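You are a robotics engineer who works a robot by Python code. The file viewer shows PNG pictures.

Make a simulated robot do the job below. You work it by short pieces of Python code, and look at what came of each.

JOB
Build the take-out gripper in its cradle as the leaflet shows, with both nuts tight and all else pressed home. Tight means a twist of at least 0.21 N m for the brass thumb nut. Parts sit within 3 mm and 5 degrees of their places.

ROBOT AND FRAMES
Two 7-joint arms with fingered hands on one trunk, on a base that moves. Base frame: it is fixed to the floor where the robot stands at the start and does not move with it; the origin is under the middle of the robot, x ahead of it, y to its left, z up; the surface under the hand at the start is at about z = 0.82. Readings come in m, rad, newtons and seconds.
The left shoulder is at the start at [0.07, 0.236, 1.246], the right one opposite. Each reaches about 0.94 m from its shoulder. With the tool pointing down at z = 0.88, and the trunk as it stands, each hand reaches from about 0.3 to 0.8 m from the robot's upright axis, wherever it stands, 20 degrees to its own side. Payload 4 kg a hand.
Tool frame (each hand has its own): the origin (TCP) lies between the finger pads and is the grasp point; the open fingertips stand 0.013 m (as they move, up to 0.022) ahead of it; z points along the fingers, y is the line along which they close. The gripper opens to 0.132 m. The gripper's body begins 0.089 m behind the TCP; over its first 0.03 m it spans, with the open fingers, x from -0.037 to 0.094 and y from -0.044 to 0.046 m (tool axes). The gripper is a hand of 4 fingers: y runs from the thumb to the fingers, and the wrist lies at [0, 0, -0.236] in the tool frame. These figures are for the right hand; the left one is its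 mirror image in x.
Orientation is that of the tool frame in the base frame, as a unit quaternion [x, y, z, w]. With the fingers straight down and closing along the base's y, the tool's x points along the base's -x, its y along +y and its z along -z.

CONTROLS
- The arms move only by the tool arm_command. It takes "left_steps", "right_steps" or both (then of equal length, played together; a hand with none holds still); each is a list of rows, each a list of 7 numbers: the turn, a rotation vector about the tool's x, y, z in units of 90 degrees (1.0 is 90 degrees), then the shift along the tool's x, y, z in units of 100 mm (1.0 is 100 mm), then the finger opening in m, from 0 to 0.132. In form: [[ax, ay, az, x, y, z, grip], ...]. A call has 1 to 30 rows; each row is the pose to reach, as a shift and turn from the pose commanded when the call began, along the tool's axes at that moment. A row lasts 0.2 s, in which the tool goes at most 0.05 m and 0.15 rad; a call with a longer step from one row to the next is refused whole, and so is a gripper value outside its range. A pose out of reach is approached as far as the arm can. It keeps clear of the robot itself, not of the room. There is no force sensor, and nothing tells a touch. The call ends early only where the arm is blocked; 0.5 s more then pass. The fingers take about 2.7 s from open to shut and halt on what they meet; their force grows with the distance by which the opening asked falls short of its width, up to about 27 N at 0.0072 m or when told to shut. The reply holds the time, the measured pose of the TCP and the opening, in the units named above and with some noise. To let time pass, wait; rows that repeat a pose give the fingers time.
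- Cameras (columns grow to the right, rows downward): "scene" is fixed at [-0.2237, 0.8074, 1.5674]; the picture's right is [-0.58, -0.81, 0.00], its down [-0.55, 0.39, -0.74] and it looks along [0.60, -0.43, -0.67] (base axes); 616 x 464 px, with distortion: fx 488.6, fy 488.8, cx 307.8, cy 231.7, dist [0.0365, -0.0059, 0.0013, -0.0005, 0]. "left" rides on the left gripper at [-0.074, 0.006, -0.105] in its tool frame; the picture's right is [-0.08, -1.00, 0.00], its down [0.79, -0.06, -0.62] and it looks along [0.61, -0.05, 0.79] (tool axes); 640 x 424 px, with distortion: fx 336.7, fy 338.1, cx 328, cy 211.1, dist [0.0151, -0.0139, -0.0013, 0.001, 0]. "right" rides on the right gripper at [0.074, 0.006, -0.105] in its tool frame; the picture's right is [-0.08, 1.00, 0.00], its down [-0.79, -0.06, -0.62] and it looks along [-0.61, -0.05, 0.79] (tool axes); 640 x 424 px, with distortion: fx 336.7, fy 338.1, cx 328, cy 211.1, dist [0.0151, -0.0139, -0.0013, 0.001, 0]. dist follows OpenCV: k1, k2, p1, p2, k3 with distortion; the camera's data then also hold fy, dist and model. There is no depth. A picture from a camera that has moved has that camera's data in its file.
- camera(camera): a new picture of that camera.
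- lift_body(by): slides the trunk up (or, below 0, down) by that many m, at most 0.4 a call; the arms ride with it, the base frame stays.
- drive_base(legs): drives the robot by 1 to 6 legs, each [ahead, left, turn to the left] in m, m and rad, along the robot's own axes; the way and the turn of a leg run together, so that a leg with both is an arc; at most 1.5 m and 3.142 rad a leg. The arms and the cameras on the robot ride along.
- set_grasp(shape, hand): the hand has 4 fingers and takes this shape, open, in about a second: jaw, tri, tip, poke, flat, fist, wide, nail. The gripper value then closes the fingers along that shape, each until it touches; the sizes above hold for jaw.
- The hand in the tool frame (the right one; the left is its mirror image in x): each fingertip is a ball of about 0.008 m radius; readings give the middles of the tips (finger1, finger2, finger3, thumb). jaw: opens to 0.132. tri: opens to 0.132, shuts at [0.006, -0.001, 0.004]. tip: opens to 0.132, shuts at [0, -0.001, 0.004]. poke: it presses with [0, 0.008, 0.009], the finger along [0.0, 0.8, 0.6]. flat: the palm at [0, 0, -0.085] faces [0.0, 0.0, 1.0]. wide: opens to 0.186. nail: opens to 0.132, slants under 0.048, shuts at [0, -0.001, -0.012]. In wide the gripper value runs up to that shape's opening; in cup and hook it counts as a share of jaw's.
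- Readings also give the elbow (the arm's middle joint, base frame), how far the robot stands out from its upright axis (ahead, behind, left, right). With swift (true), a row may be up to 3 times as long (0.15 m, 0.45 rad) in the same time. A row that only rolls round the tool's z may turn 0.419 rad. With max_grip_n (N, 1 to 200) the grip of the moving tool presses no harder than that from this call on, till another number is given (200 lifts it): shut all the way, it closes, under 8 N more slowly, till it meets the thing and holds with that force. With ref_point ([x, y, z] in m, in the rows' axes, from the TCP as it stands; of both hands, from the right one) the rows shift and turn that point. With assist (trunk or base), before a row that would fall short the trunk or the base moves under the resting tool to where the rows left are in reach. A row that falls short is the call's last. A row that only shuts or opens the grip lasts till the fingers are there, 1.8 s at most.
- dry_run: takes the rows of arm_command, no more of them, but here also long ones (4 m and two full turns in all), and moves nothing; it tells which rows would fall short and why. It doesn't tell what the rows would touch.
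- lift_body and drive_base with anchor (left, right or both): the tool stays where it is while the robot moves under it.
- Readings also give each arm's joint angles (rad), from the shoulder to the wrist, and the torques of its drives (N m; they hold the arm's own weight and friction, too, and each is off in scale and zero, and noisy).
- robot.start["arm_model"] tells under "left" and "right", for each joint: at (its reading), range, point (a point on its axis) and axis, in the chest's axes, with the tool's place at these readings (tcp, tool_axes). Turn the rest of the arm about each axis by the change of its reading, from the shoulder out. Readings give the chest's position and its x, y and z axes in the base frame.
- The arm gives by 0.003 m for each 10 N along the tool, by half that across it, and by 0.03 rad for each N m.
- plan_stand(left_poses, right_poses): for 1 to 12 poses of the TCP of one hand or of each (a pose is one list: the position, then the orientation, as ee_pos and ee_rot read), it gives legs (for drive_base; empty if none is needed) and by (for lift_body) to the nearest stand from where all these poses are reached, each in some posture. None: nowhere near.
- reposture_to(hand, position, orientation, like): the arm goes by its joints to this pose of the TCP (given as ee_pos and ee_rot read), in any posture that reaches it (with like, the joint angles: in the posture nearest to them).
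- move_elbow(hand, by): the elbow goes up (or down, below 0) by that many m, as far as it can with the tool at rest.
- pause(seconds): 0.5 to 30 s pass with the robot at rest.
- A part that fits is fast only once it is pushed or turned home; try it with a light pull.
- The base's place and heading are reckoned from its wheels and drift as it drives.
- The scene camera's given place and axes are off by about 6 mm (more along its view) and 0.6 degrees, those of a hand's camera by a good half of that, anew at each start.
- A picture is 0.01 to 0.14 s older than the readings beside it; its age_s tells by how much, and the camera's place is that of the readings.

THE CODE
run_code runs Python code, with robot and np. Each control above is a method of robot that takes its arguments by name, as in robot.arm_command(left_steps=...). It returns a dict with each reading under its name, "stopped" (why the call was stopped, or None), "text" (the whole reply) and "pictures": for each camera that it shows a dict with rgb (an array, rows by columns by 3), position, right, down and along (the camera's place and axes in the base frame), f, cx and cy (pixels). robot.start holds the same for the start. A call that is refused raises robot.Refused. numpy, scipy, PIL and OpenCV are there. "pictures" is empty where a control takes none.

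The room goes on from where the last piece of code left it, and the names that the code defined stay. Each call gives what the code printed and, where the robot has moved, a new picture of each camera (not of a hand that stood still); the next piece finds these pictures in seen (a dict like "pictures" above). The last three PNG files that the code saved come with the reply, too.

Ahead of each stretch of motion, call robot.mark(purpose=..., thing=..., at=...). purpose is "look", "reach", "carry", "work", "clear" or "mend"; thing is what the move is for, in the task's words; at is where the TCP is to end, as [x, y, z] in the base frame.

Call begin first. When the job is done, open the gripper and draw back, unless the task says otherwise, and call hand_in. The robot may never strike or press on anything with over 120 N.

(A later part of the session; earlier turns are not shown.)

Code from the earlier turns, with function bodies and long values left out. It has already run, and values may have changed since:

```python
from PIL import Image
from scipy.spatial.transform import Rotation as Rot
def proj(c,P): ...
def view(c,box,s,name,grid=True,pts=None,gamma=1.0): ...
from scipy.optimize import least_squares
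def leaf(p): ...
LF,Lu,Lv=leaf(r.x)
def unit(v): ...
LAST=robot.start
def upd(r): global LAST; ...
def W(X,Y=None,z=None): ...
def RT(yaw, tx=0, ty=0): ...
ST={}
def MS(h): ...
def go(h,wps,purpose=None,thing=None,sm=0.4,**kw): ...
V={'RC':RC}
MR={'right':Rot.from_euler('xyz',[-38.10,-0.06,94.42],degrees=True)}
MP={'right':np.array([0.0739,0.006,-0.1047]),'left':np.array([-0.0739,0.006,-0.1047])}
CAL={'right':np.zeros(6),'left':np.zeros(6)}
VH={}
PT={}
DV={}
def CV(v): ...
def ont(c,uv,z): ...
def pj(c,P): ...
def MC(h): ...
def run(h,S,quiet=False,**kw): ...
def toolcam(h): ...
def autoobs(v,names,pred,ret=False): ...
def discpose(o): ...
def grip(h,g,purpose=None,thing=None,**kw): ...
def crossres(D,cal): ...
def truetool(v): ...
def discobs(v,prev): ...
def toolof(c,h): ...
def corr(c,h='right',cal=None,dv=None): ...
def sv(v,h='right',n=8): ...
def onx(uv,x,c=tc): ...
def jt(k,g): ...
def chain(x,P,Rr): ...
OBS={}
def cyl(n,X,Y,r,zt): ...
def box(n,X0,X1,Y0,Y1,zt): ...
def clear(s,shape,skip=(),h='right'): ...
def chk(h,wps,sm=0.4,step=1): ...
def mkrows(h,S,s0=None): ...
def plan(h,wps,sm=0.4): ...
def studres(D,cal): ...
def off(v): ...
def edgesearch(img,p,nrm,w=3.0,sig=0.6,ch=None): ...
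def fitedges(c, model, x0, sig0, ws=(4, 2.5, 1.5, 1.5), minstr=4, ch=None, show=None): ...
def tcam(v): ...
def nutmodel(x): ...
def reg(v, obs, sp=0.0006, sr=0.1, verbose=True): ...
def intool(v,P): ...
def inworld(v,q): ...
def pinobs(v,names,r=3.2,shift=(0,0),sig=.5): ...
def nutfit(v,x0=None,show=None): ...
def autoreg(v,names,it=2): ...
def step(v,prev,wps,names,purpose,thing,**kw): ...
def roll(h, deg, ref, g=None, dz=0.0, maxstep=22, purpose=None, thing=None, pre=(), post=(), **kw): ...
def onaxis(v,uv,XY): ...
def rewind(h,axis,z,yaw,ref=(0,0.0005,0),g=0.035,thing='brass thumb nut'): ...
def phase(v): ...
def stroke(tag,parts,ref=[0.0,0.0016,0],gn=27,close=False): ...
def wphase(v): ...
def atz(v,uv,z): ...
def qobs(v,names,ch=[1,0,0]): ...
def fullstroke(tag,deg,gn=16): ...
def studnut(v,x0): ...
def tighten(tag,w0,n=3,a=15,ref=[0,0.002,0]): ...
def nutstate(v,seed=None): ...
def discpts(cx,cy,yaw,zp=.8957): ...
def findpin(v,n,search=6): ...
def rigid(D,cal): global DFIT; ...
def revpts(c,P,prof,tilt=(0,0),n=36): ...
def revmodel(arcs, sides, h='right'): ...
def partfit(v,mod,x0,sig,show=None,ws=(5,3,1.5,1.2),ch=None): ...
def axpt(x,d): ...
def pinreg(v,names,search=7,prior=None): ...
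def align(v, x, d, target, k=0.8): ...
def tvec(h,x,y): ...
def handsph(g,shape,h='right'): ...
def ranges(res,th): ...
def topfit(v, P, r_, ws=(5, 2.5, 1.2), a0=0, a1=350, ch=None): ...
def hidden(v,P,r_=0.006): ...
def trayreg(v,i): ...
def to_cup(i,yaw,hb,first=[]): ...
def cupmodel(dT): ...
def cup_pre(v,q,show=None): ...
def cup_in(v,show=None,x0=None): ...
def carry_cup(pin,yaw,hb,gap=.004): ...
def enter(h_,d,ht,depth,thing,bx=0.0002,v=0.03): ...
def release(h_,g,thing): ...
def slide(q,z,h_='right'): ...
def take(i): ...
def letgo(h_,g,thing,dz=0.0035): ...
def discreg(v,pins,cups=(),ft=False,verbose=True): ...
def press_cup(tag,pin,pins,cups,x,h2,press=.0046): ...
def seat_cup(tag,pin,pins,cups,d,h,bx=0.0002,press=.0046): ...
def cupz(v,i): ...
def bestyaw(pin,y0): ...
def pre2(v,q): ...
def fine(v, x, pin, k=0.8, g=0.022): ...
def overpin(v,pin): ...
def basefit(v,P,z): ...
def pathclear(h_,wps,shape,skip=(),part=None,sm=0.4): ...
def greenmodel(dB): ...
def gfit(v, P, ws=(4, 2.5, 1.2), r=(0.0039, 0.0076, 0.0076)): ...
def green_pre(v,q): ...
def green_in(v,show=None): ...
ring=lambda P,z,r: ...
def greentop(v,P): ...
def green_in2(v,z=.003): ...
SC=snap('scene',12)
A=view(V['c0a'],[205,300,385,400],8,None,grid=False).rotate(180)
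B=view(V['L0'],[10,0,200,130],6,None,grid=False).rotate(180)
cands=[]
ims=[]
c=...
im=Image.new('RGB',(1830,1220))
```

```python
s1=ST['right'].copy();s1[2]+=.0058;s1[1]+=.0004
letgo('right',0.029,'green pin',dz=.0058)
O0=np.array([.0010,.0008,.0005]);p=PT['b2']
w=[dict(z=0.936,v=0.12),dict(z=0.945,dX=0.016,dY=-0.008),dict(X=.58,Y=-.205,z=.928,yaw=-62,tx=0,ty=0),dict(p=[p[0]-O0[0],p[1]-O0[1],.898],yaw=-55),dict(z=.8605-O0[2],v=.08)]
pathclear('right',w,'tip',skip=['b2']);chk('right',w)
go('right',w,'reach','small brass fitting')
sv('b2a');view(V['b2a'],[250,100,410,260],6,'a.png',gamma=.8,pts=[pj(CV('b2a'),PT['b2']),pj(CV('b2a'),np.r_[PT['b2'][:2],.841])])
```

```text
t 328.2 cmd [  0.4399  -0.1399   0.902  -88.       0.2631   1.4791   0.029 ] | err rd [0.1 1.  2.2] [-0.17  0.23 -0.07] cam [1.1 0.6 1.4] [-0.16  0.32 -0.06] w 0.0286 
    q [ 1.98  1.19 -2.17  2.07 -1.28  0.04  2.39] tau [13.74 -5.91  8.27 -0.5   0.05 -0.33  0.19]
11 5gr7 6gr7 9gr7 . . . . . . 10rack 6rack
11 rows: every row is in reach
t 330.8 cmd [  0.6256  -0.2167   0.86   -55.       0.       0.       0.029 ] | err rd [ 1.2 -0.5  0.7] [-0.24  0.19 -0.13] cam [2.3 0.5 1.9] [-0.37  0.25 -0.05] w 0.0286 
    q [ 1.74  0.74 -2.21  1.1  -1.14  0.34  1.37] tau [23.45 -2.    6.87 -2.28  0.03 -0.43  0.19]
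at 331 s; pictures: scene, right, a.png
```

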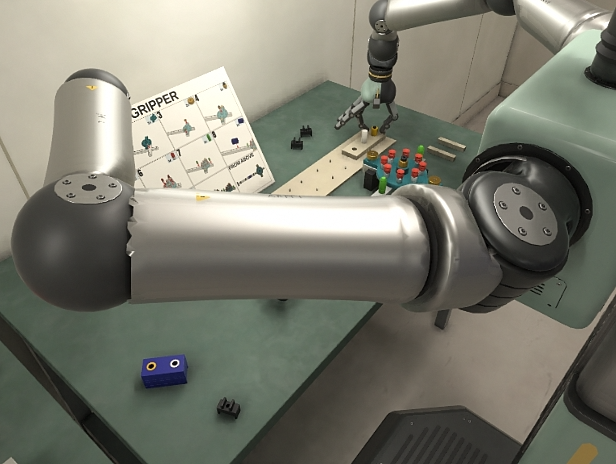

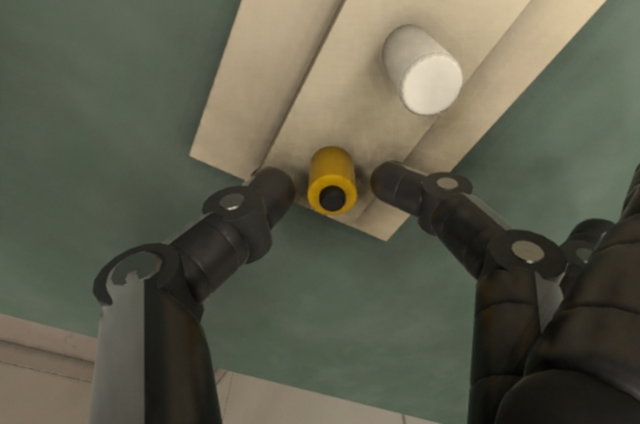

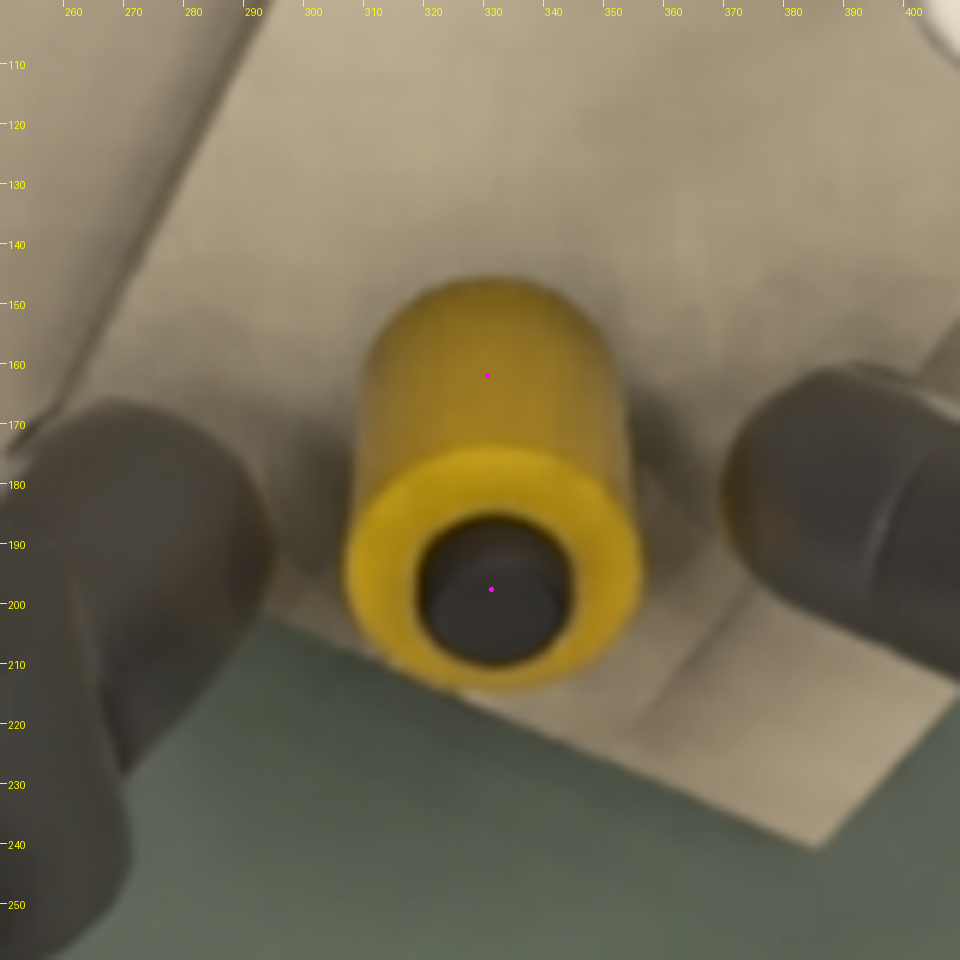

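```python
ST['left'][:6]=MC('left');print(ST['left'],np.round(LAST['left_joint angles'],2),robot.start['arm_model']['left']['range'])
BK=np.array([.4675,.637])
w1=[dict(X=.50,Y=.635,z=.945,yaw=222,tx=3,ty=1,g=.07),dict(X=BK[0],Y=BK[1],z=.91,yaw=227.4,tx=0,ty=0,g=.06)]
w2=[dict(z=.84)]
w3=[dict(z=.93),dict(X=.45,Y=.42,z=.97,yaw=150),dict(X=.437,Y=.16,z=.95,yaw=90.9),dict(z=.885)]
chk('left',w1);chk('left',w1+w2);chk('left',w1+w2+w3)
print(LAST.keys())
```

```text
[  0.6242   0.6094   0.9992 194.5665  21.1809   5.7482   0.132 ] [ 2.    0.98 -2.02  1.71 -1.23 -0.1   0.95] [[-1.15192, 2.96706], [-0.40143, 2.56563], [-2.56563, 2.56563], [0.03491, 2.51327], [-1.46608, 1.46608], [-2.00713, 2.00713], [-3.00197, 3.00197]]
11 rows: every row is in reach
13 rows: every row is in reach
33 rows: every row is in reach
dict_keys(['stopped', 'text', 't', 'left_ee_pos', 'left_ee_rot', 'left_gripper_width', 'left_shape', 'left_fingertips', 'left_joint angles', 'left_joint torques', 'left_elbow', 'right_ee_pos', 'right_ee_rot', 'right_gripper_width', 'right_shape', 'right_fingertips', 'right_joint angles', 'right_joint torques', 'right_elbow', "right joints allow a turn about the tool's z of", 'trunk travel left (down, up)', 'robot x, y, heading', 'stands out', 'chest position', 'chest axes', 'pictures'])
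at 331 s; pictures: scene
```

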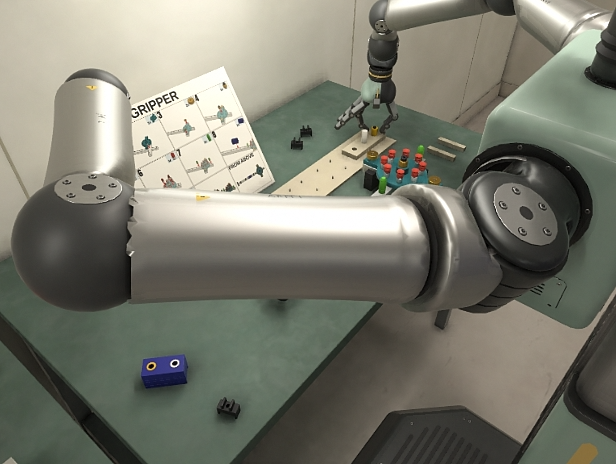

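```python
go('left',w1,'reach','blue block')
sv('Lb1','left');view(V['Lb1'],[0,0,640,424],2,'a.png',gamma=.8)
print(LAST['left_fingertips'],MS('right')-ST['right'][:6])
```

```text
t 334.1 cmd [  0.4675   0.637    0.91   227.4      0.       0.       0.06  ] | err rd [1.  2.7 0.8] [-0.04 -0.08 -0.14] cam [-0.1  1.3  0.9] [-0.11 -0.07 -0.18] w 0.0594 
    q [ 1.92  1.19 -2.07  1.86 -1.36  0.07  1.46] tau [13.57 -3.3   9.2  -0.86 -0.05 -0.07 -0.1 ]
[[-0.0233, 0.0384, 0.0054], [0.0003, 0.0384, 0.0054], [0.0233, 0.0385, 0.0049], [0.0003, -0.0385, 0.0044]] [ 0.0011 -0.0002  0.0008 -0.2403  0.1875 -0.1318]
at 334 s; pictures: scene, left, a.png
```

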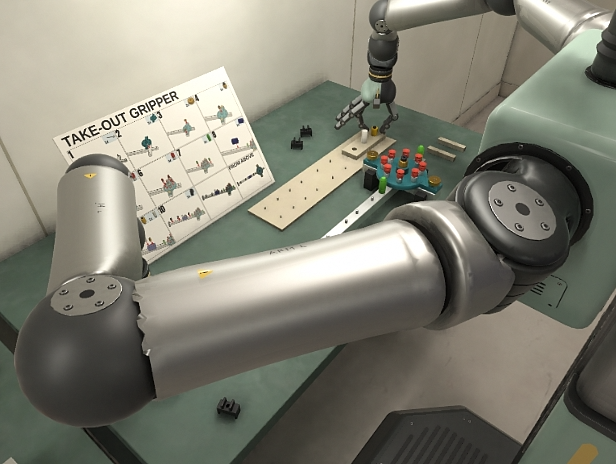

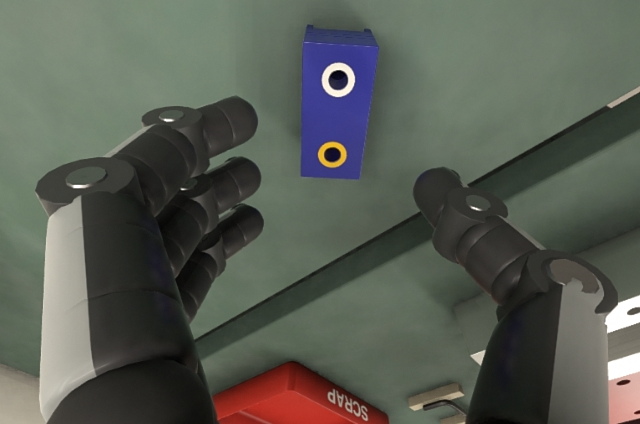

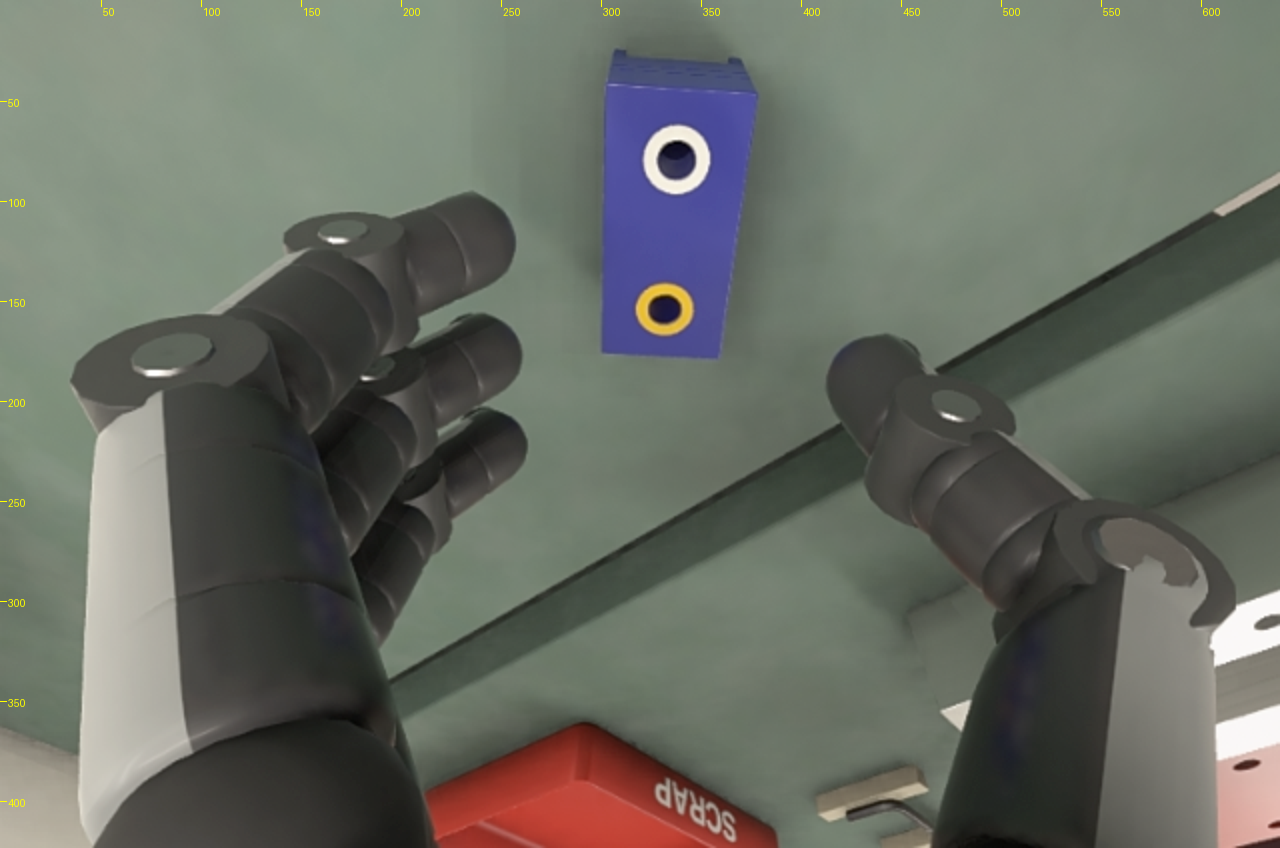

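```python
tp=np.mean([np.array(upd(robot.camera(camera='left')).get('left_fingertips',V['Lb1']['tips'])) for i in range(1)],0) if False else V['Lb1']['tips']
print(V['L0']['tips'],V['Lb1']['tips'])
def ballarc(c,C,r,a0,a1,n=12):
    d=C-c['position'];L_=np.linalg.norm(d);d=d/L_;u=unit(c['right']-d*(c['right']@d));w_=np.cross(d,u)
    rr=r*np.sqrt(1-(r/L_)**2);C2=C-d*r*r/L_;a=np.radians(np.linspace(a0,a1,n))
    return C2+rr*(np.cos(a)[:,None]*u+np.sin(a)[:,None]*w_),-np.sin(a)[:,None]*u+np.cos(a)[:,None]*w_
def camcal(h_,cal):
    c=dict(V['Lb1']);M=(Rot.from_rotvec(cal[3:])*MR[h_]).as_matrix();c['position']=MP[h_]+cal[:3];c['right'],c['down'],c['along']=M.T;return c
c=camcal('left',np.zeros(6));pts=[]
for i,r_ in enumerate((.008,.008,.008,.010)):
    pts.append(proj(c,ballarc(c,V['Lb1']['tips'][i],r_,0,345,24)[0]))
view(V['Lb1'],[180,80,480,260],5,'a.png',pts=np.vstack(pts),gamma=.6)
pts=[]
for i,r_ in enumerate((.008,.008,.008,.010)):
    pts.append(proj(c,ballarc(c,V['L0']['tips'][i],r_,0,345,24)[0]))
view(V['L0'],[70,70,590,270],3,'b.png',pts=np.vstack(pts),gamma=.6)
```

```text
[[-0.0227  0.0745  0.0047]
 [-0.0003  0.074   0.0046]
 [ 0.0229  0.0749  0.0051]
 [ 0.0002 -0.076   0.0038]] [[-0.0233  0.0384  0.0054]
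 [ 0.0003  0.0384  0.0054]
 [ 0.0233  0.0385  0.0049]
 [ 0.0003 -0.0385  0.0044]]
at 334 s; pictures: a.png, b.png
```

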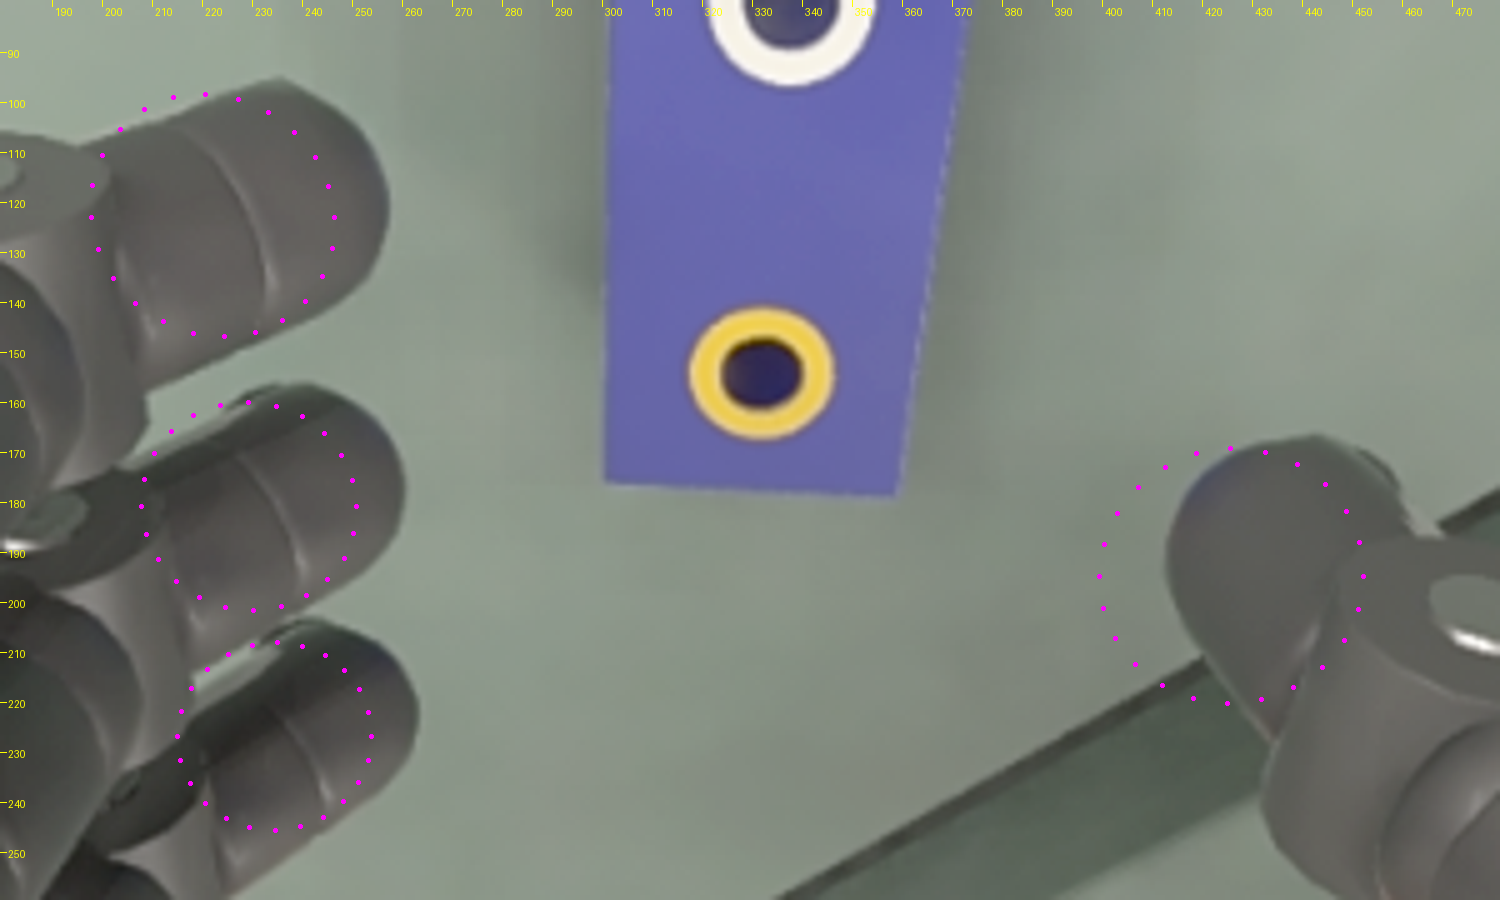

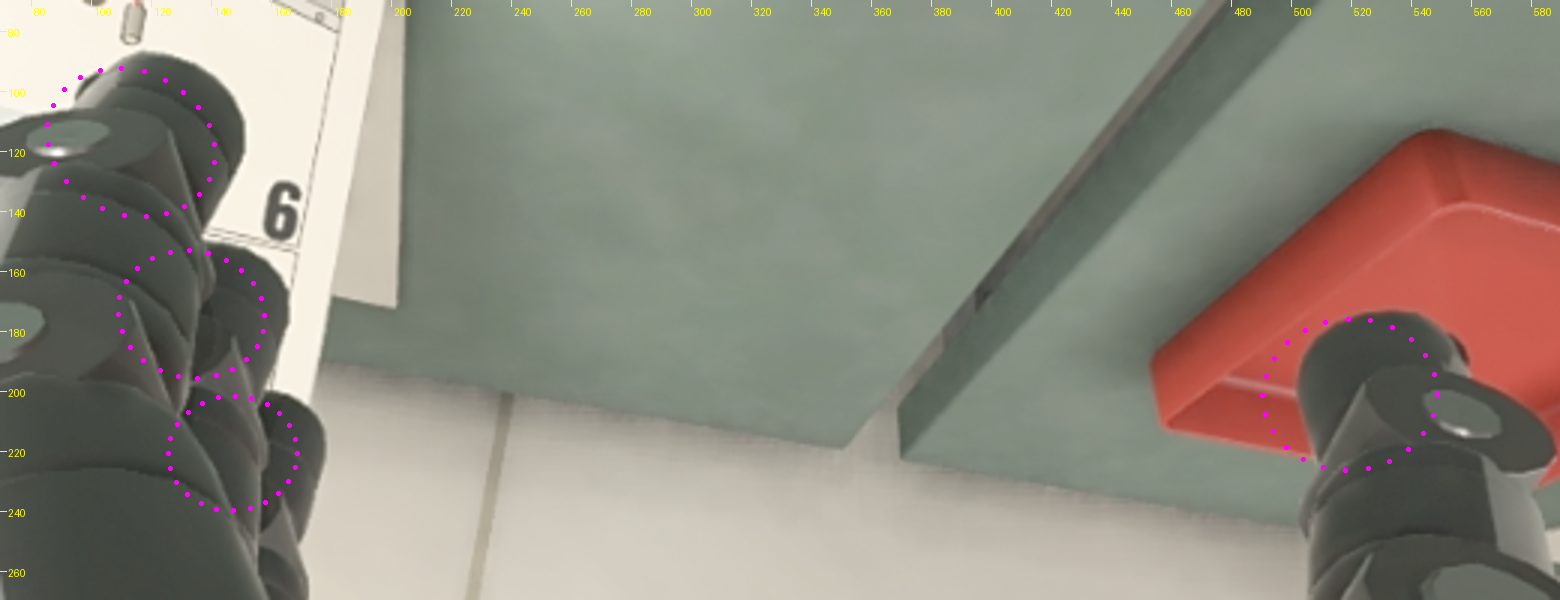

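```python
TIPS={'Lb1':np.array([[-.023,.0382,.005],[0,.0382,.005],[.023,.0382,.005],[0,-.0394,.004]]),'L0':np.array([[-.023,.0743,.0048],[0,.0743,.0048],[.023,.0743,.0048],[0,-.076,.004]])}
TIPS['Lb1'][3,1]=-.0392
ARC={'Lb1':[(-50,55),(-50,55),(-50,55),(150,250)],'L0':[(-70,25),(-70,10),(-70,10),(160,270)]}
cal=np.array([0,.004,0,0,0,0.]);sg=np.array([.0035]*3+[np.radians(.35)]*3)
for w_ in (6,3,1.5,1.5):
    obs=[]
    for v in TIPS:
        c=camcal('left',cal)
        for i,r_ in enumerate((.008,.008,.008,.010)):
            P_,T_=ballarc(c,TIPS[v][i],r_,*ARC[v][i]);p_=proj(c,P_);t=proj(c,P_+1e-4*T_)-p_;t/=np.linalg.norm(t,axis=1)[:,None];n=np.c_[t[:,1],-t[:,0]]
            s,st=edgesearch(V[v]['rgb'],p_,n,w_);obs.append((v,i,r_,p_+n*s[:,None],n,(st>4)&(np.abs(s)<w_-.05)))
    def f(z):
        c=camcal('left',z*sg);return np.r_[np.concatenate([(((proj(c,ballarc(c,TIPS[v][i],r_,*ARC[v][i])[0])-q)*n).sum(1)/1.5)[ok] for v,i,r_,q,n,ok in obs]),z]
    r=least_squares(f,cal/sg,loss='soft_l1');cal=r.x*sg
print((cal[:3]*1e3).round(2),np.degrees(cal[3:]).round(2),np.abs(r.fun[:-6]*1.5).mean(),len(r.fun),(np.sqrt(np.diag(np.linalg.inv(r.jac.T@r.jac)))*sg*[1e3,1e3,1e3,57,57,57]).round(2))
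CAL['left']=cal
c=camcal('left',cal)
pts=[proj(c,ballarc(c,TIPS['Lb1'][i],r_,0,345,24)[0]) for i,r_ in enumerate((.008,.008,.008,.010))]
view(V['Lb1'],[180,80,480,260],5,'a.png',pts=np.vstack(pts),gamma=.6)
view(V['Lb1'],[290,15,390,105],12,'b.png',gamma=.6)
```

```text
[1.6  3.15 0.53] [-0.29  0.15  0.07] 0.23874515607878144 102 [0.62 0.59 0.46 0.2  0.32 0.15]
at 334 s; pictures: a.png, b.png
```

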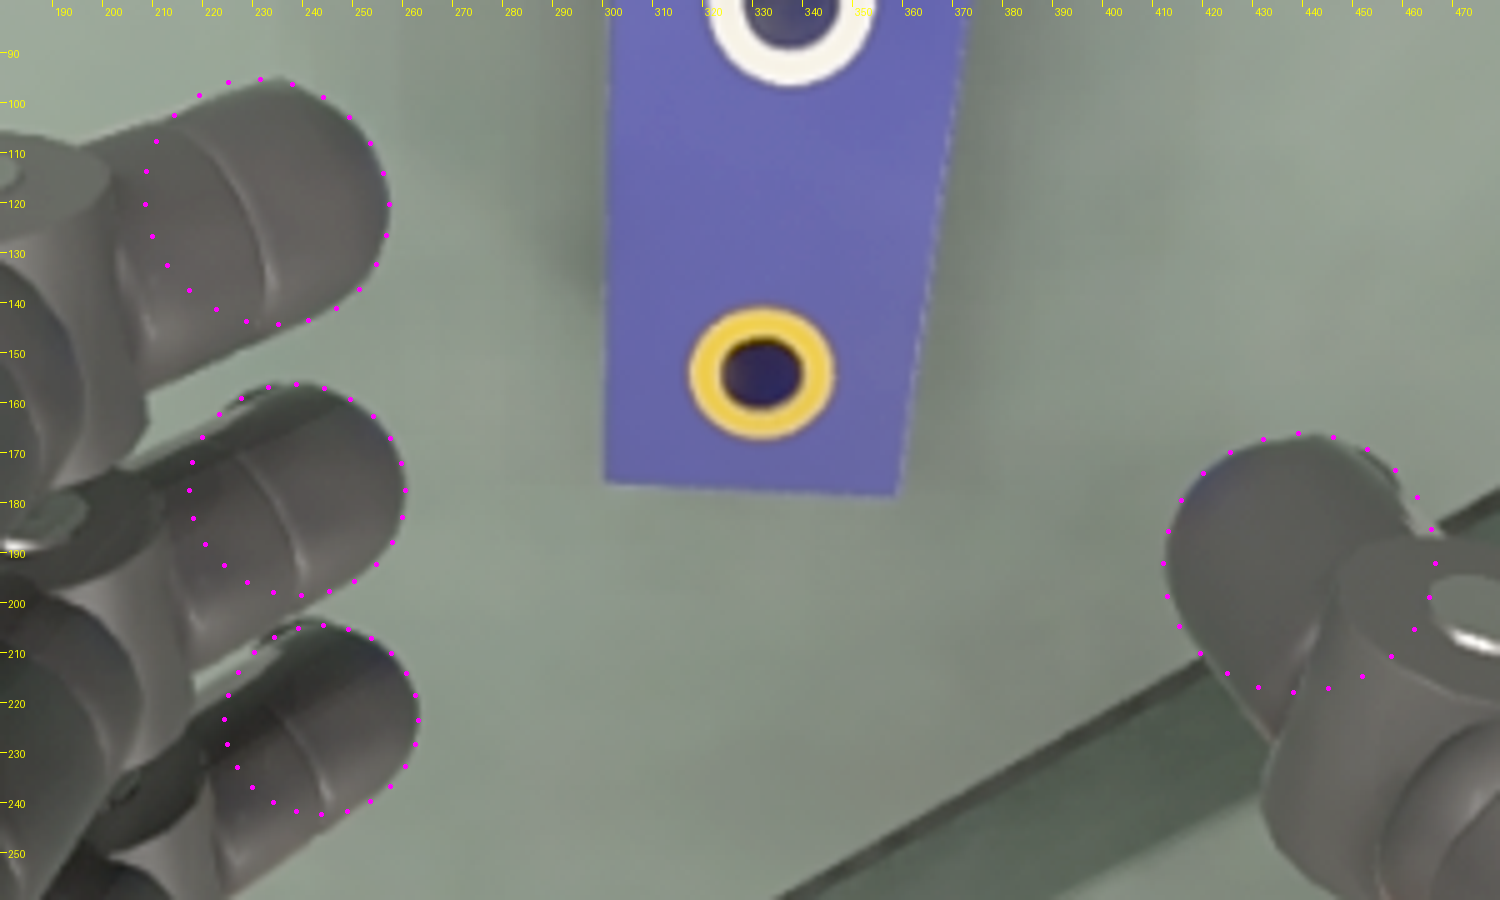

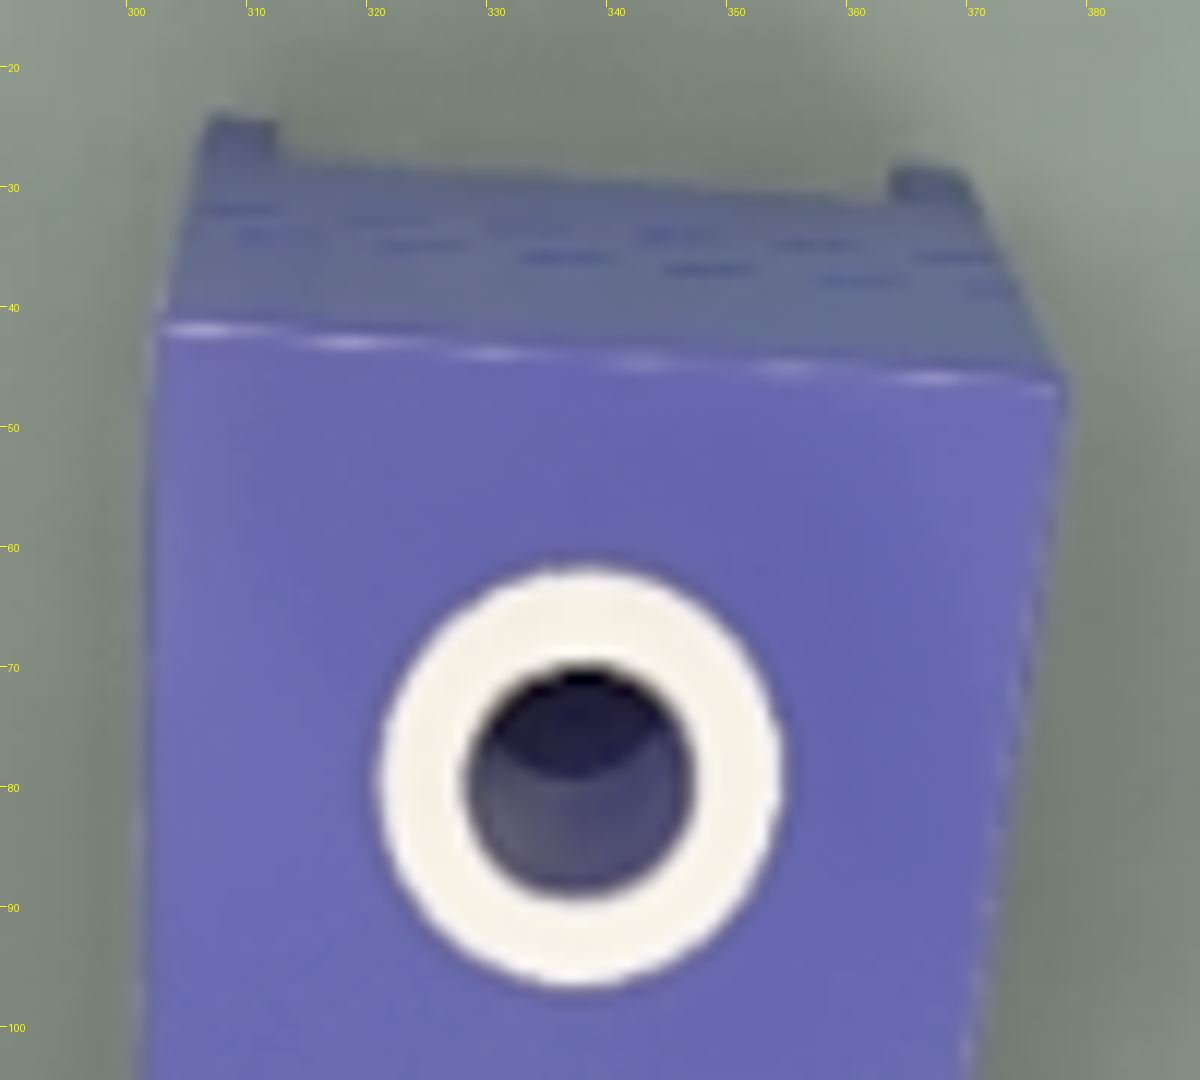

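```python
def blockpts(D,parts=('top','rings','end'),sides=(-1,1),xr=None):
    # block frame: origin top centre, x toward the brass ring, z down. D: L,W,H,Hc,Wi,ring x white, ring x brass, Ro, Ri
    L_,W_,H_,Hc,Wi,xw,xb,Ro,Ri=D;P=[];T=[]
    def line(a,b,n):
        a=np.array(a,float);b=np.array(b,float)
        for t in np.linspace(0,1,n): P.append(a+(b-a)*t);T.append(unit(b-a))
    if 'top' in parts:
        for s in sides:
            for (xa,xb_,n) in (xr[s] if xr else [(-.45,.45,12)]): line([xa*L_,s*W_/2,0],[xb_*L_,s*W_/2,0],n)
        line([L_/2,-.42*W_,0],[L_/2,.42*W_,0],10)
    if 'near' in parts: line([-L_/2,-.42*W_,0],[-L_/2,.42*W_,0],8)
    if 'rings' in parts:
        for x0 in (xw,xb):
            for r_ in (Ro,Ri):
                for a in np.radians(np.arange(0,360,22.5)): P.append([x0+r_*np.cos(a),r_*np.sin(a),0]);T.append([-np.sin(a),np.cos(a),0])
    if 'end' in parts:
        for s in(-1,1):
            line([-L_/2,s*W_/2,.1*H_],[-L_/2,s*W_/2,.92*H_],7)
            line([-L_/2,s*(Wi/2+.0011),H_],[-L_/2,s*(W_/2-.0011),H_],2)
            line([-L_/2,s*Wi/2,Hc+.003],[-L_/2,s*Wi/2,H_-.003],2)
        line([-L_/2,-.4*Wi,Hc],[-L_/2,.4*Wi,Hc],8)
    return np.array(P,float),np.array(T,float)
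def RB_(yaw): return RT(yaw,0,0)
c=dict(CV('Lb1'));c['rgb']=V['Lb1']['rgb']
for n,uv in (('w',(337.7,79.3)),('b',(331.8,154.0)),('c1',(302.3,41.5)),('c2',(378.3,46.7)),('c3',(358.8,178.8)),('c4',(300.3,176.0))): print(n,ont(c,np.array(uv),.857).round(4))
for n,uv in (('f1',(307,24.0)),('f2',(369.8,28.6))): print(n,ont(c,np.array(uv),.8205).round(4))
def mw(x):
    P,T=blockpts(x[4:]);R_=RB_(x[3]);return W(x[:3])+R_.apply(P),R_.apply(T)
pw=ont(c,np.array((337.7,79.3)),.857);pb=ont(c,np.array((331.8,154.0)),.857);m_=(pw+pb)/2;yw=np.degrees(np.arctan2(*(pb-pw)[[1,0]]))+180
x0=np.r_[m_,yw,.068,.034,.0365,.029,.028,-.019,.019,.008,.0045]
x,sd,e,ok=fitedges(c,mw,x0,[.002,.002,1e-6,2,.003,.002,.005,.005,.002,1e-6+.001,.001,.001,.001],ws=(5,3,1.5,1.2),show='a.png');print(x.round(4),sd.round(4),e,ok);BX=x.copy()
```

```text
w [0.4526 0.6198 0.857 ]
b [0.4781 0.6481 0.857 ]
c1 [0.4551 0.598  0.857 ]
c2 [0.4307 0.6198 0.857 ]
c3 [0.4758 0.6694 0.857 ]
c4 [0.5001 0.648  0.857 ]
f1 [0.4546 0.5975 0.8205]
f2 [0.4307 0.6191 0.8205]
[  0.4654   0.634    0.857  228.0499   0.0672   0.0328   0.0403   0.0325   0.0331  -0.0189   0.0192   0.0076   0.0044] [0.     0.0001 0.     0.069  0.0001 0.0001 0.001  0.0008 0.0003 0.0001 0.0001 0.     0.    ] 0.10155443796811145 0.984375
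at 334 s; pictures: a.png
```

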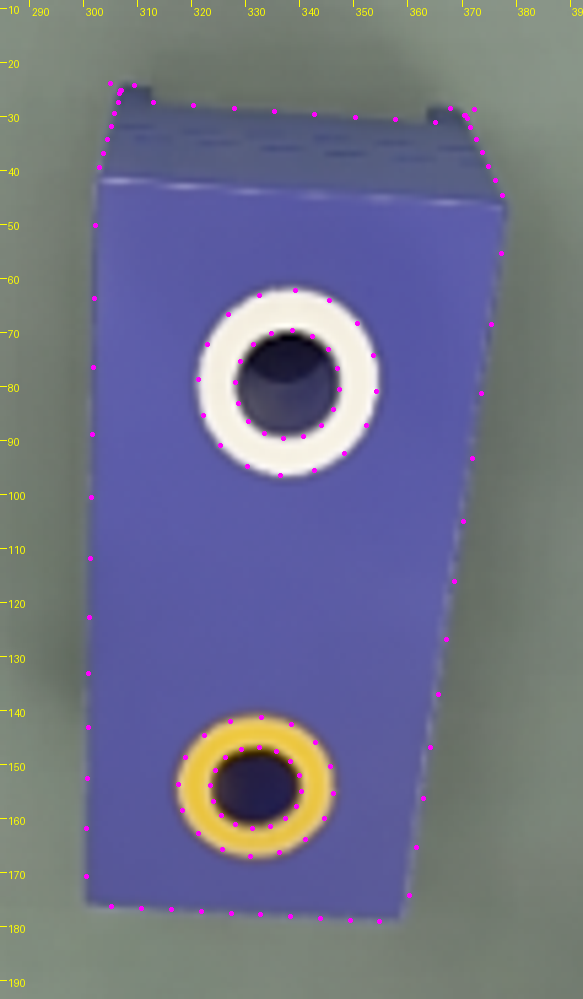

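```python
go('left',[dict(X=.4650,Y=.6322,z=.875,yaw=228.2,g=.05,v=.14),dict(z=.8435,g=.044,v=.08)],'reach','blue block')
sv('Lb2','left');view(V['Lb2'],[170,40,490,300],4,'a.png',gamma=.7)
```

```text
t 335.8 cmd [  0.465    0.6322   0.8435 228.2      0.       0.       0.044 ] | err rd [0.7 3.5 1.5] [-0.02  0.04  0.25] cam [-0.6  2.3  1.4] [0.05 0.13 0.17] w 0.0442 
    q [ 1.78  1.15 -2.13  1.82 -1.2  -0.01  1.48] tau [13.5  -2.77  8.77 -0.07  0.07 -0.07 -0.07]
at 336 s; pictures: scene, left, a.png
```

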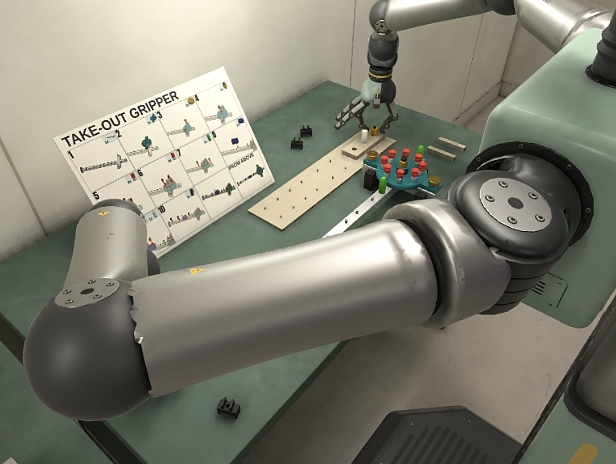

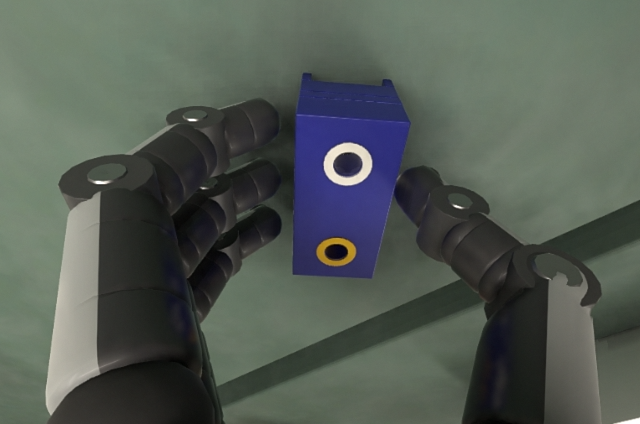

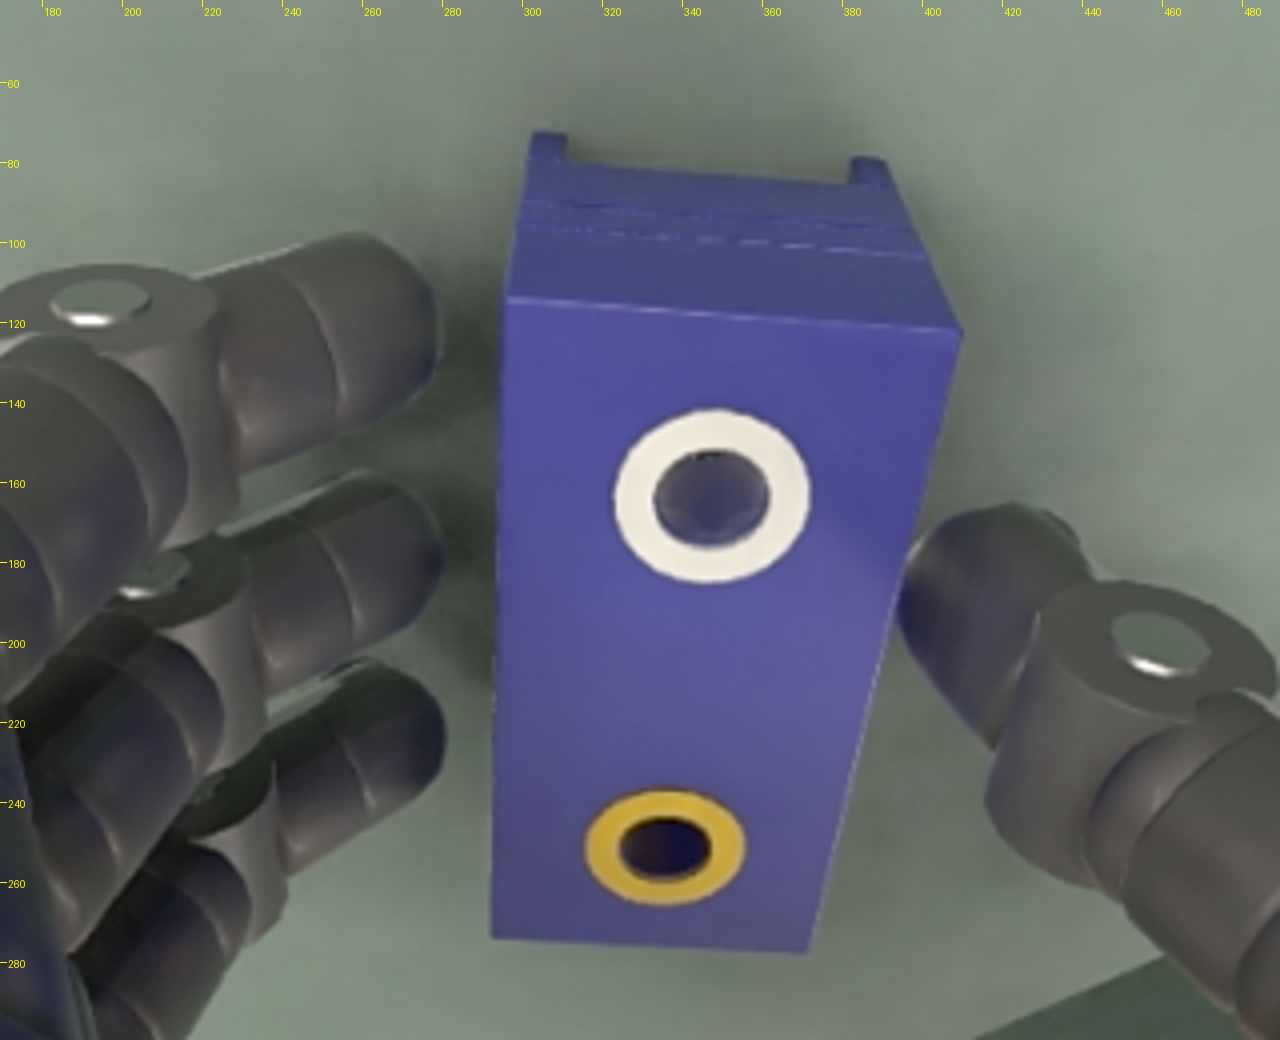

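```python
def multifit(views,model,x0,sig,ws=(5,3,1.5,1.2),sp=.0005,sr=.08,minstr=3,show=None):
    # model(x,v)->(P,T) in base frame; per-view pose corrections are fitted too
    x0=np.array(x0,float);sig=np.array(sig,float);n=len(x0);s=np.r_[sig,np.tile([sp]*3+[np.radians(sr)]*3,len(views))];z=np.zeros(len(s))
    cam=lambda z,k:corr(V[views[k]],VH.get(views[k],'right'),dv=(z*s)[n+6*k:n+6*k+6])
    for w_ in ws:
        obs=[]
        for k,v in enumerate(views):
            c=cam(z,k);P,T=model(x0+(z*s)[:n],v);p=proj(c,P);t=proj(c,P+1e-4*T)-p;t/=np.linalg.norm(t,axis=1)[:,None];nn=np.c_[t[:,1],-t[:,0]]
            s_,st=edgesearch(V[v]['rgb'],p,nn,w_);obs.append((p+nn*s_[:,None],nn,(st>minstr)&(np.abs(s_)<w_-.05)))
        def f(z): return np.r_[np.concatenate([(((proj(cam(z,k),model(x0+(z*s)[:n],v)[0])-obs[k][0])*obs[k][1]).sum(1)/.35)[obs[k][2]] for k,v in enumerate(views)]),z]
        r=least_squares(f,z,loss='cauchy',f_scale=1.5);z=r.x
    x=x0+(z*s)[:n];sd=(np.sqrt(np.diag(np.linalg.inv(r.jac.T@r.jac)))*s)[:n]
    for k,v in enumerate(views): DV[v]=(z*s)[n+6*k:n+6*k+6];print(v,(DV[v][:3]*1e3).round(2),np.degrees(DV[v][3:]).round(2),'ok',obs[k][2].mean().round(2))
    print('e',np.median(np.abs(r.fun[:-len(z)]*.35)).round(3));return x,sd
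def mw2(x,v):
    P,T=blockpts(x[4:],('top','rings','end'),xr={1:[(-.45,.45,12)],-1:[(-.45,-.2,5),(.15,.45,6)]});R_=RB_(x[3]);return W(x[:3])+R_.apply(P),R_.apply(T)
x0=np.r_[.4654,.634,.8585,228.05,.0667,.0325,.039,.031,.0268,-.019,.019,.0076,.0044]
x,sd=multifit(['Lb1','Lb2'],mw2,x0,[.002,.002,.003,2,.003,.002,.004,.004,.0005,.001,.001,.001,.001],ws=(8,5,3,1.5,1.2));print(x.round(4),sd.round(4));BX=x.copy()
view(V['Lb2'],[270,60,430,290],5,'a.png',gamma=.7,pts=proj(CV('Lb2'),mw2(x,'Lb2')[0]))
print(intool('Lb2',x[:3])*1e3);off('Lb2')
```

```text
Lb1 [-0.26  0.34  0.16] [ 0.05  0.48 -0.01] ok 1.0
Lb2 [ 0.35 -0.31 -0.16] [0.04 0.61 0.01] ok 0.98
e 0.136
[  0.4643   0.634    0.8583 227.9928   0.0667   0.0326   0.039    0.0307   0.026   -0.0184   0.0194   0.0075   0.0044] [0.0006 0.0007 0.0012 0.0746 0.0006 0.0003 0.0006 0.0005 0.0003 0.0002 0.0002 0.0001 0.    ]
[ -1.2339  -0.3956 -13.5425]
true-cmd [0.31 2.51 1.28] [ 0.03 -0.49  0.41]
at 336 s; pictures: a.png
```

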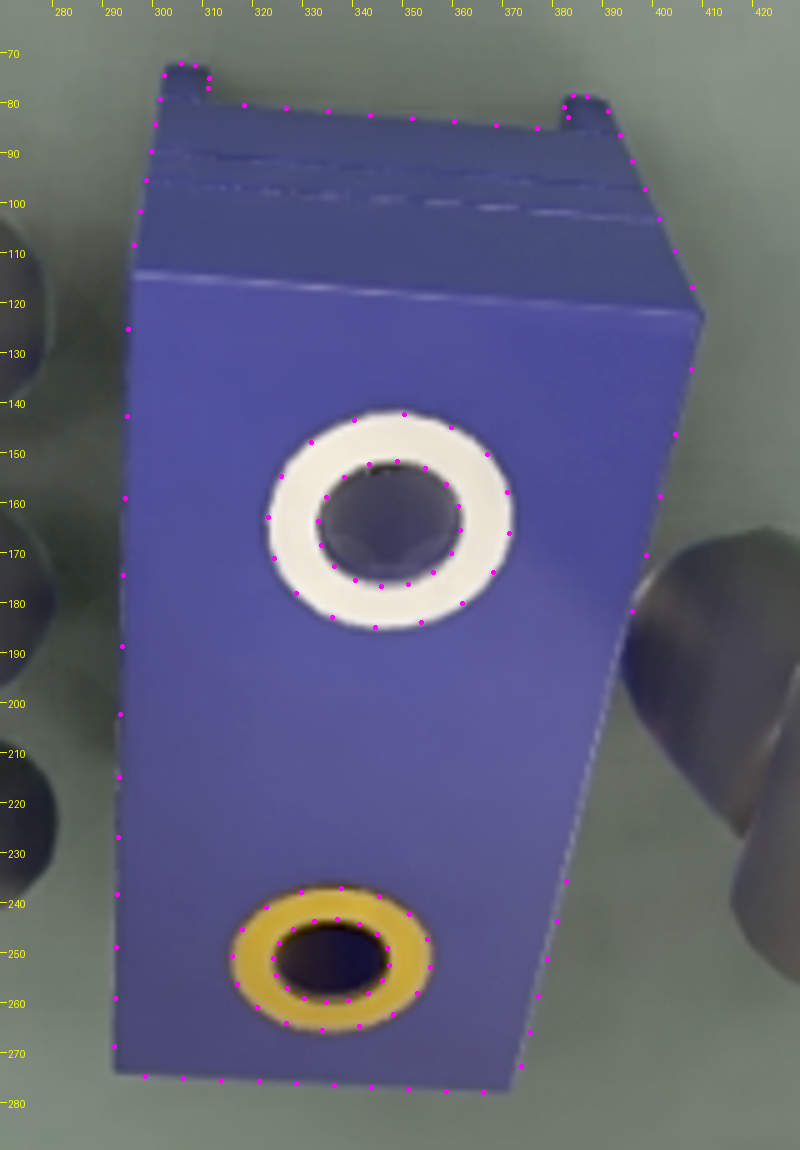

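```python
_blockpts=blockpts
def blockpts2(D,parts,xr=None,rh=0.):
    P,T=_blockpts(D,[p for p in parts if p!='rings'],xr=xr)
    if 'rings' in parts:
        P2,T2=_blockpts(D,['rings']);P2[:,2]-=rh;P=np.r_[P,P2];T=np.r_[T,T2]
    return P,T
XR={1:[(-.45,.45,12)],-1:[(-.45,-.2,5),(.15,.45,6)]}
TIPS['Lb2']=np.array([[-.023,.0302,.005],[0,.0302,.005],[.023,.0302,.005],[0,-.0316,.004]]);print(V['Lb2']['tips'])
ARC['Lb2']=[(-50,55),(-50,55),(-50,55),(205,255)]
views=['Lb1','Lb2']
x0=np.r_[np.zeros(6),BX[:4],.0667,.0326,.039,.0307,.026,.019,.0075,.0044,.0004]
sig=np.r_[[.0035]*3,[np.radians(.4)]*3,.003,.003,.003,2,.003,.002,.004,.004,.001,.001,.001,.001,.0005]
s=np.r_[sig,np.tile([.0005]*3+[np.radians(.07)]*3,2),[.0003]*6];n=len(x0);z=np.zeros(len(s));z[:6]=CAL['left']/sig[:6]
def allmodels(z):
    u=z*s;x=x0+u[:n];out=[]
    D=np.r_[x[10:15],-x[15],x[15],x[16:18]];P,T=blockpts2(D,('top','rings','end'),XR,x[18]);R_=RB_(x[9])
    for k,v in enumerate(views): out.append((v,corr(V[v],'left',cal=x[:6],dv=u[n+6*k:n+6*k+6]),W(x[6:9])+R_.apply(P),R_.apply(T),.35))
    c=camcal('left',x[:6])
    for k,v in enumerate(('L0','Lb1','Lb2')):
        for i,r_ in enumerate((.008,.008,.008,.010)): out.append((v,c,*ballarc(c,TIPS[v][i]+[0,u[n+12+2*k+(i==3)],0],r_,*ARC[v][i]),1.2))
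    return out
for w_ in (3,1.5,1.2):
    obs=[]
    for v,c,P,T,sg_ in allmodels(z):
        p=proj(c,P);t=proj(c,P+1e-4*T)-p;t/=np.linalg.norm(t,axis=1)[:,None];nn=np.c_[t[:,1],-t[:,0]];s_,st=edgesearch(V[v]['rgb'],p,nn,w_);obs.append((p+nn*s_[:,None],nn,(st>3)&(np.abs(s_)<w_-.05)))
    def f(z):
        e=np.concatenate([(((proj(m[1],m[2])-o[0])*o[1]).sum(1)/m[4])[o[2]] for m,o in zip(allmodels(z),obs)]);return np.r_[np.sign(e)*1.5*np.sqrt(np.log1p((e/1.5)**2)),z]
    r=least_squares(f,z);z=r.x
x=x0+(z*s)[:n];sd=(np.sqrt(np.diag(np.linalg.inv(r.jac.T@r.jac)))*s)[:n]
print('cal',(x[:3]*1e3).round(2),np.degrees(x[3:6]).round(2),np.degrees(sd[3:6]).round(2));print(x[6:10].round(4),(x[10:]*1e3).round(2),(sd[10:]*1e3).round(2));print(z[n:].round(1),np.median(np.abs(r.fun[:-len(z)])))
XCAL=x.copy()
```

```text
[[-0.0224  0.0298  0.0051]
 [-0.0001  0.0302  0.0042]
 [ 0.0229  0.0298  0.0051]
 [-0.0001 -0.0316  0.004 ]]
cal [1.4  4.45 0.84] [ 0.18  0.3  -0.11] [0.09 0.14 0.1 ]
[  0.4645   0.6339   0.8586 228.1797] [66.73 32.42 38.16 30.09 25.75 18.84  7.45  4.4   0.67] [0.6  0.29 0.51 0.41 0.28 0.17 0.07 0.04 0.1 ]
[-0.8  0.1  0.1  0.8 -0.  -0.1  0.8 -0.1 -0.1 -0.6  0.9  0.1 -0.6 -0.3  0.6 -0.3  1.9 -1.3] 0.288931544752244
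at 336 s; pictures: none, as the robot has not moved
```

```python
CAL['left']=XCAL[:6].copy();DV['Lb1']=(z*s)[n:n+6];DV['Lb2']=(z*s)[n+6:n+12]
BD=np.r_[XCAL[10:15],-XCAL[15],XCAL[15],XCAL[16:18]];BRH=XCAL[18]
q0=intool('Lb2',XCAL[6:9]);print(q0*1e3);o=off('Lb2')
BC=(PT['peg3']+PT['peg4'])/2;BYAW=90.89
grip('left',0.018,'reach','blue block')
def bmodel(parts=('top','rings','end'),xr=XR):
    P,T=blockpts2(BD,parts,xr,BRH)
    def m(x): R_=Rot.from_rotvec(x[3:6]);return x[:3]+R_.apply(P),R_.apply(T)
    return m
XG={1:[(-.47,-.42,2),(.4,.47,3)],-1:[(-.45,-.25,5),(.2,.45,6)]}
def block_in(v,x0,show=None,ws=(6,3,1.5,1.2),parts=('top','rings','end')):
    x,sd,e,ok=fitedges(tcam(v),bmodel(parts,XG),x0,[.002,.002,.002,.03,.03,.03],ws=ws,minstr=3,show=show)
    print(v,'block mm',(x[:3]*1e3).round(2),'deg',np.degrees(x[3:]).round(2),'sd',(sd[:3]*1e3).round(2),np.degrees(sd[3:]).round(2),'e',round(e,2),round(ok,2));return x
sv('Lb3','left');xb=block_in('Lb3',np.r_[q0,0,0,0],'a.png')
```

```text
[ -1.3812   0.0163 -13.7305]
true-cmd [0.43 2.75 1.38] [0.02 0.02 0.19]
t 336.9 cmd [  0.465    0.6322   0.8435 228.2      0.       0.       0.018 ] | err rd [0.9 3.  1.2] [-0.02  0.04  0.25] cam [-0.4  1.8  1. ] [0.05 0.16 0.17] w 0.0313 
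    q [ 1.78  1.15 -2.13  1.82 -1.2  -0.01  1.48] tau [13.8  -1.95  8.98 -0.09  0.04 -0.03 -0.06]
Lb3 block mm [ -1.16   2.36 -14.73] deg [ 2.63 -0.14 -0.17] sd [0.04 0.02 0.06] [0.1  0.06 0.06] e 0.1 0.99
at 337 s; pictures: scene, left, a.png
```

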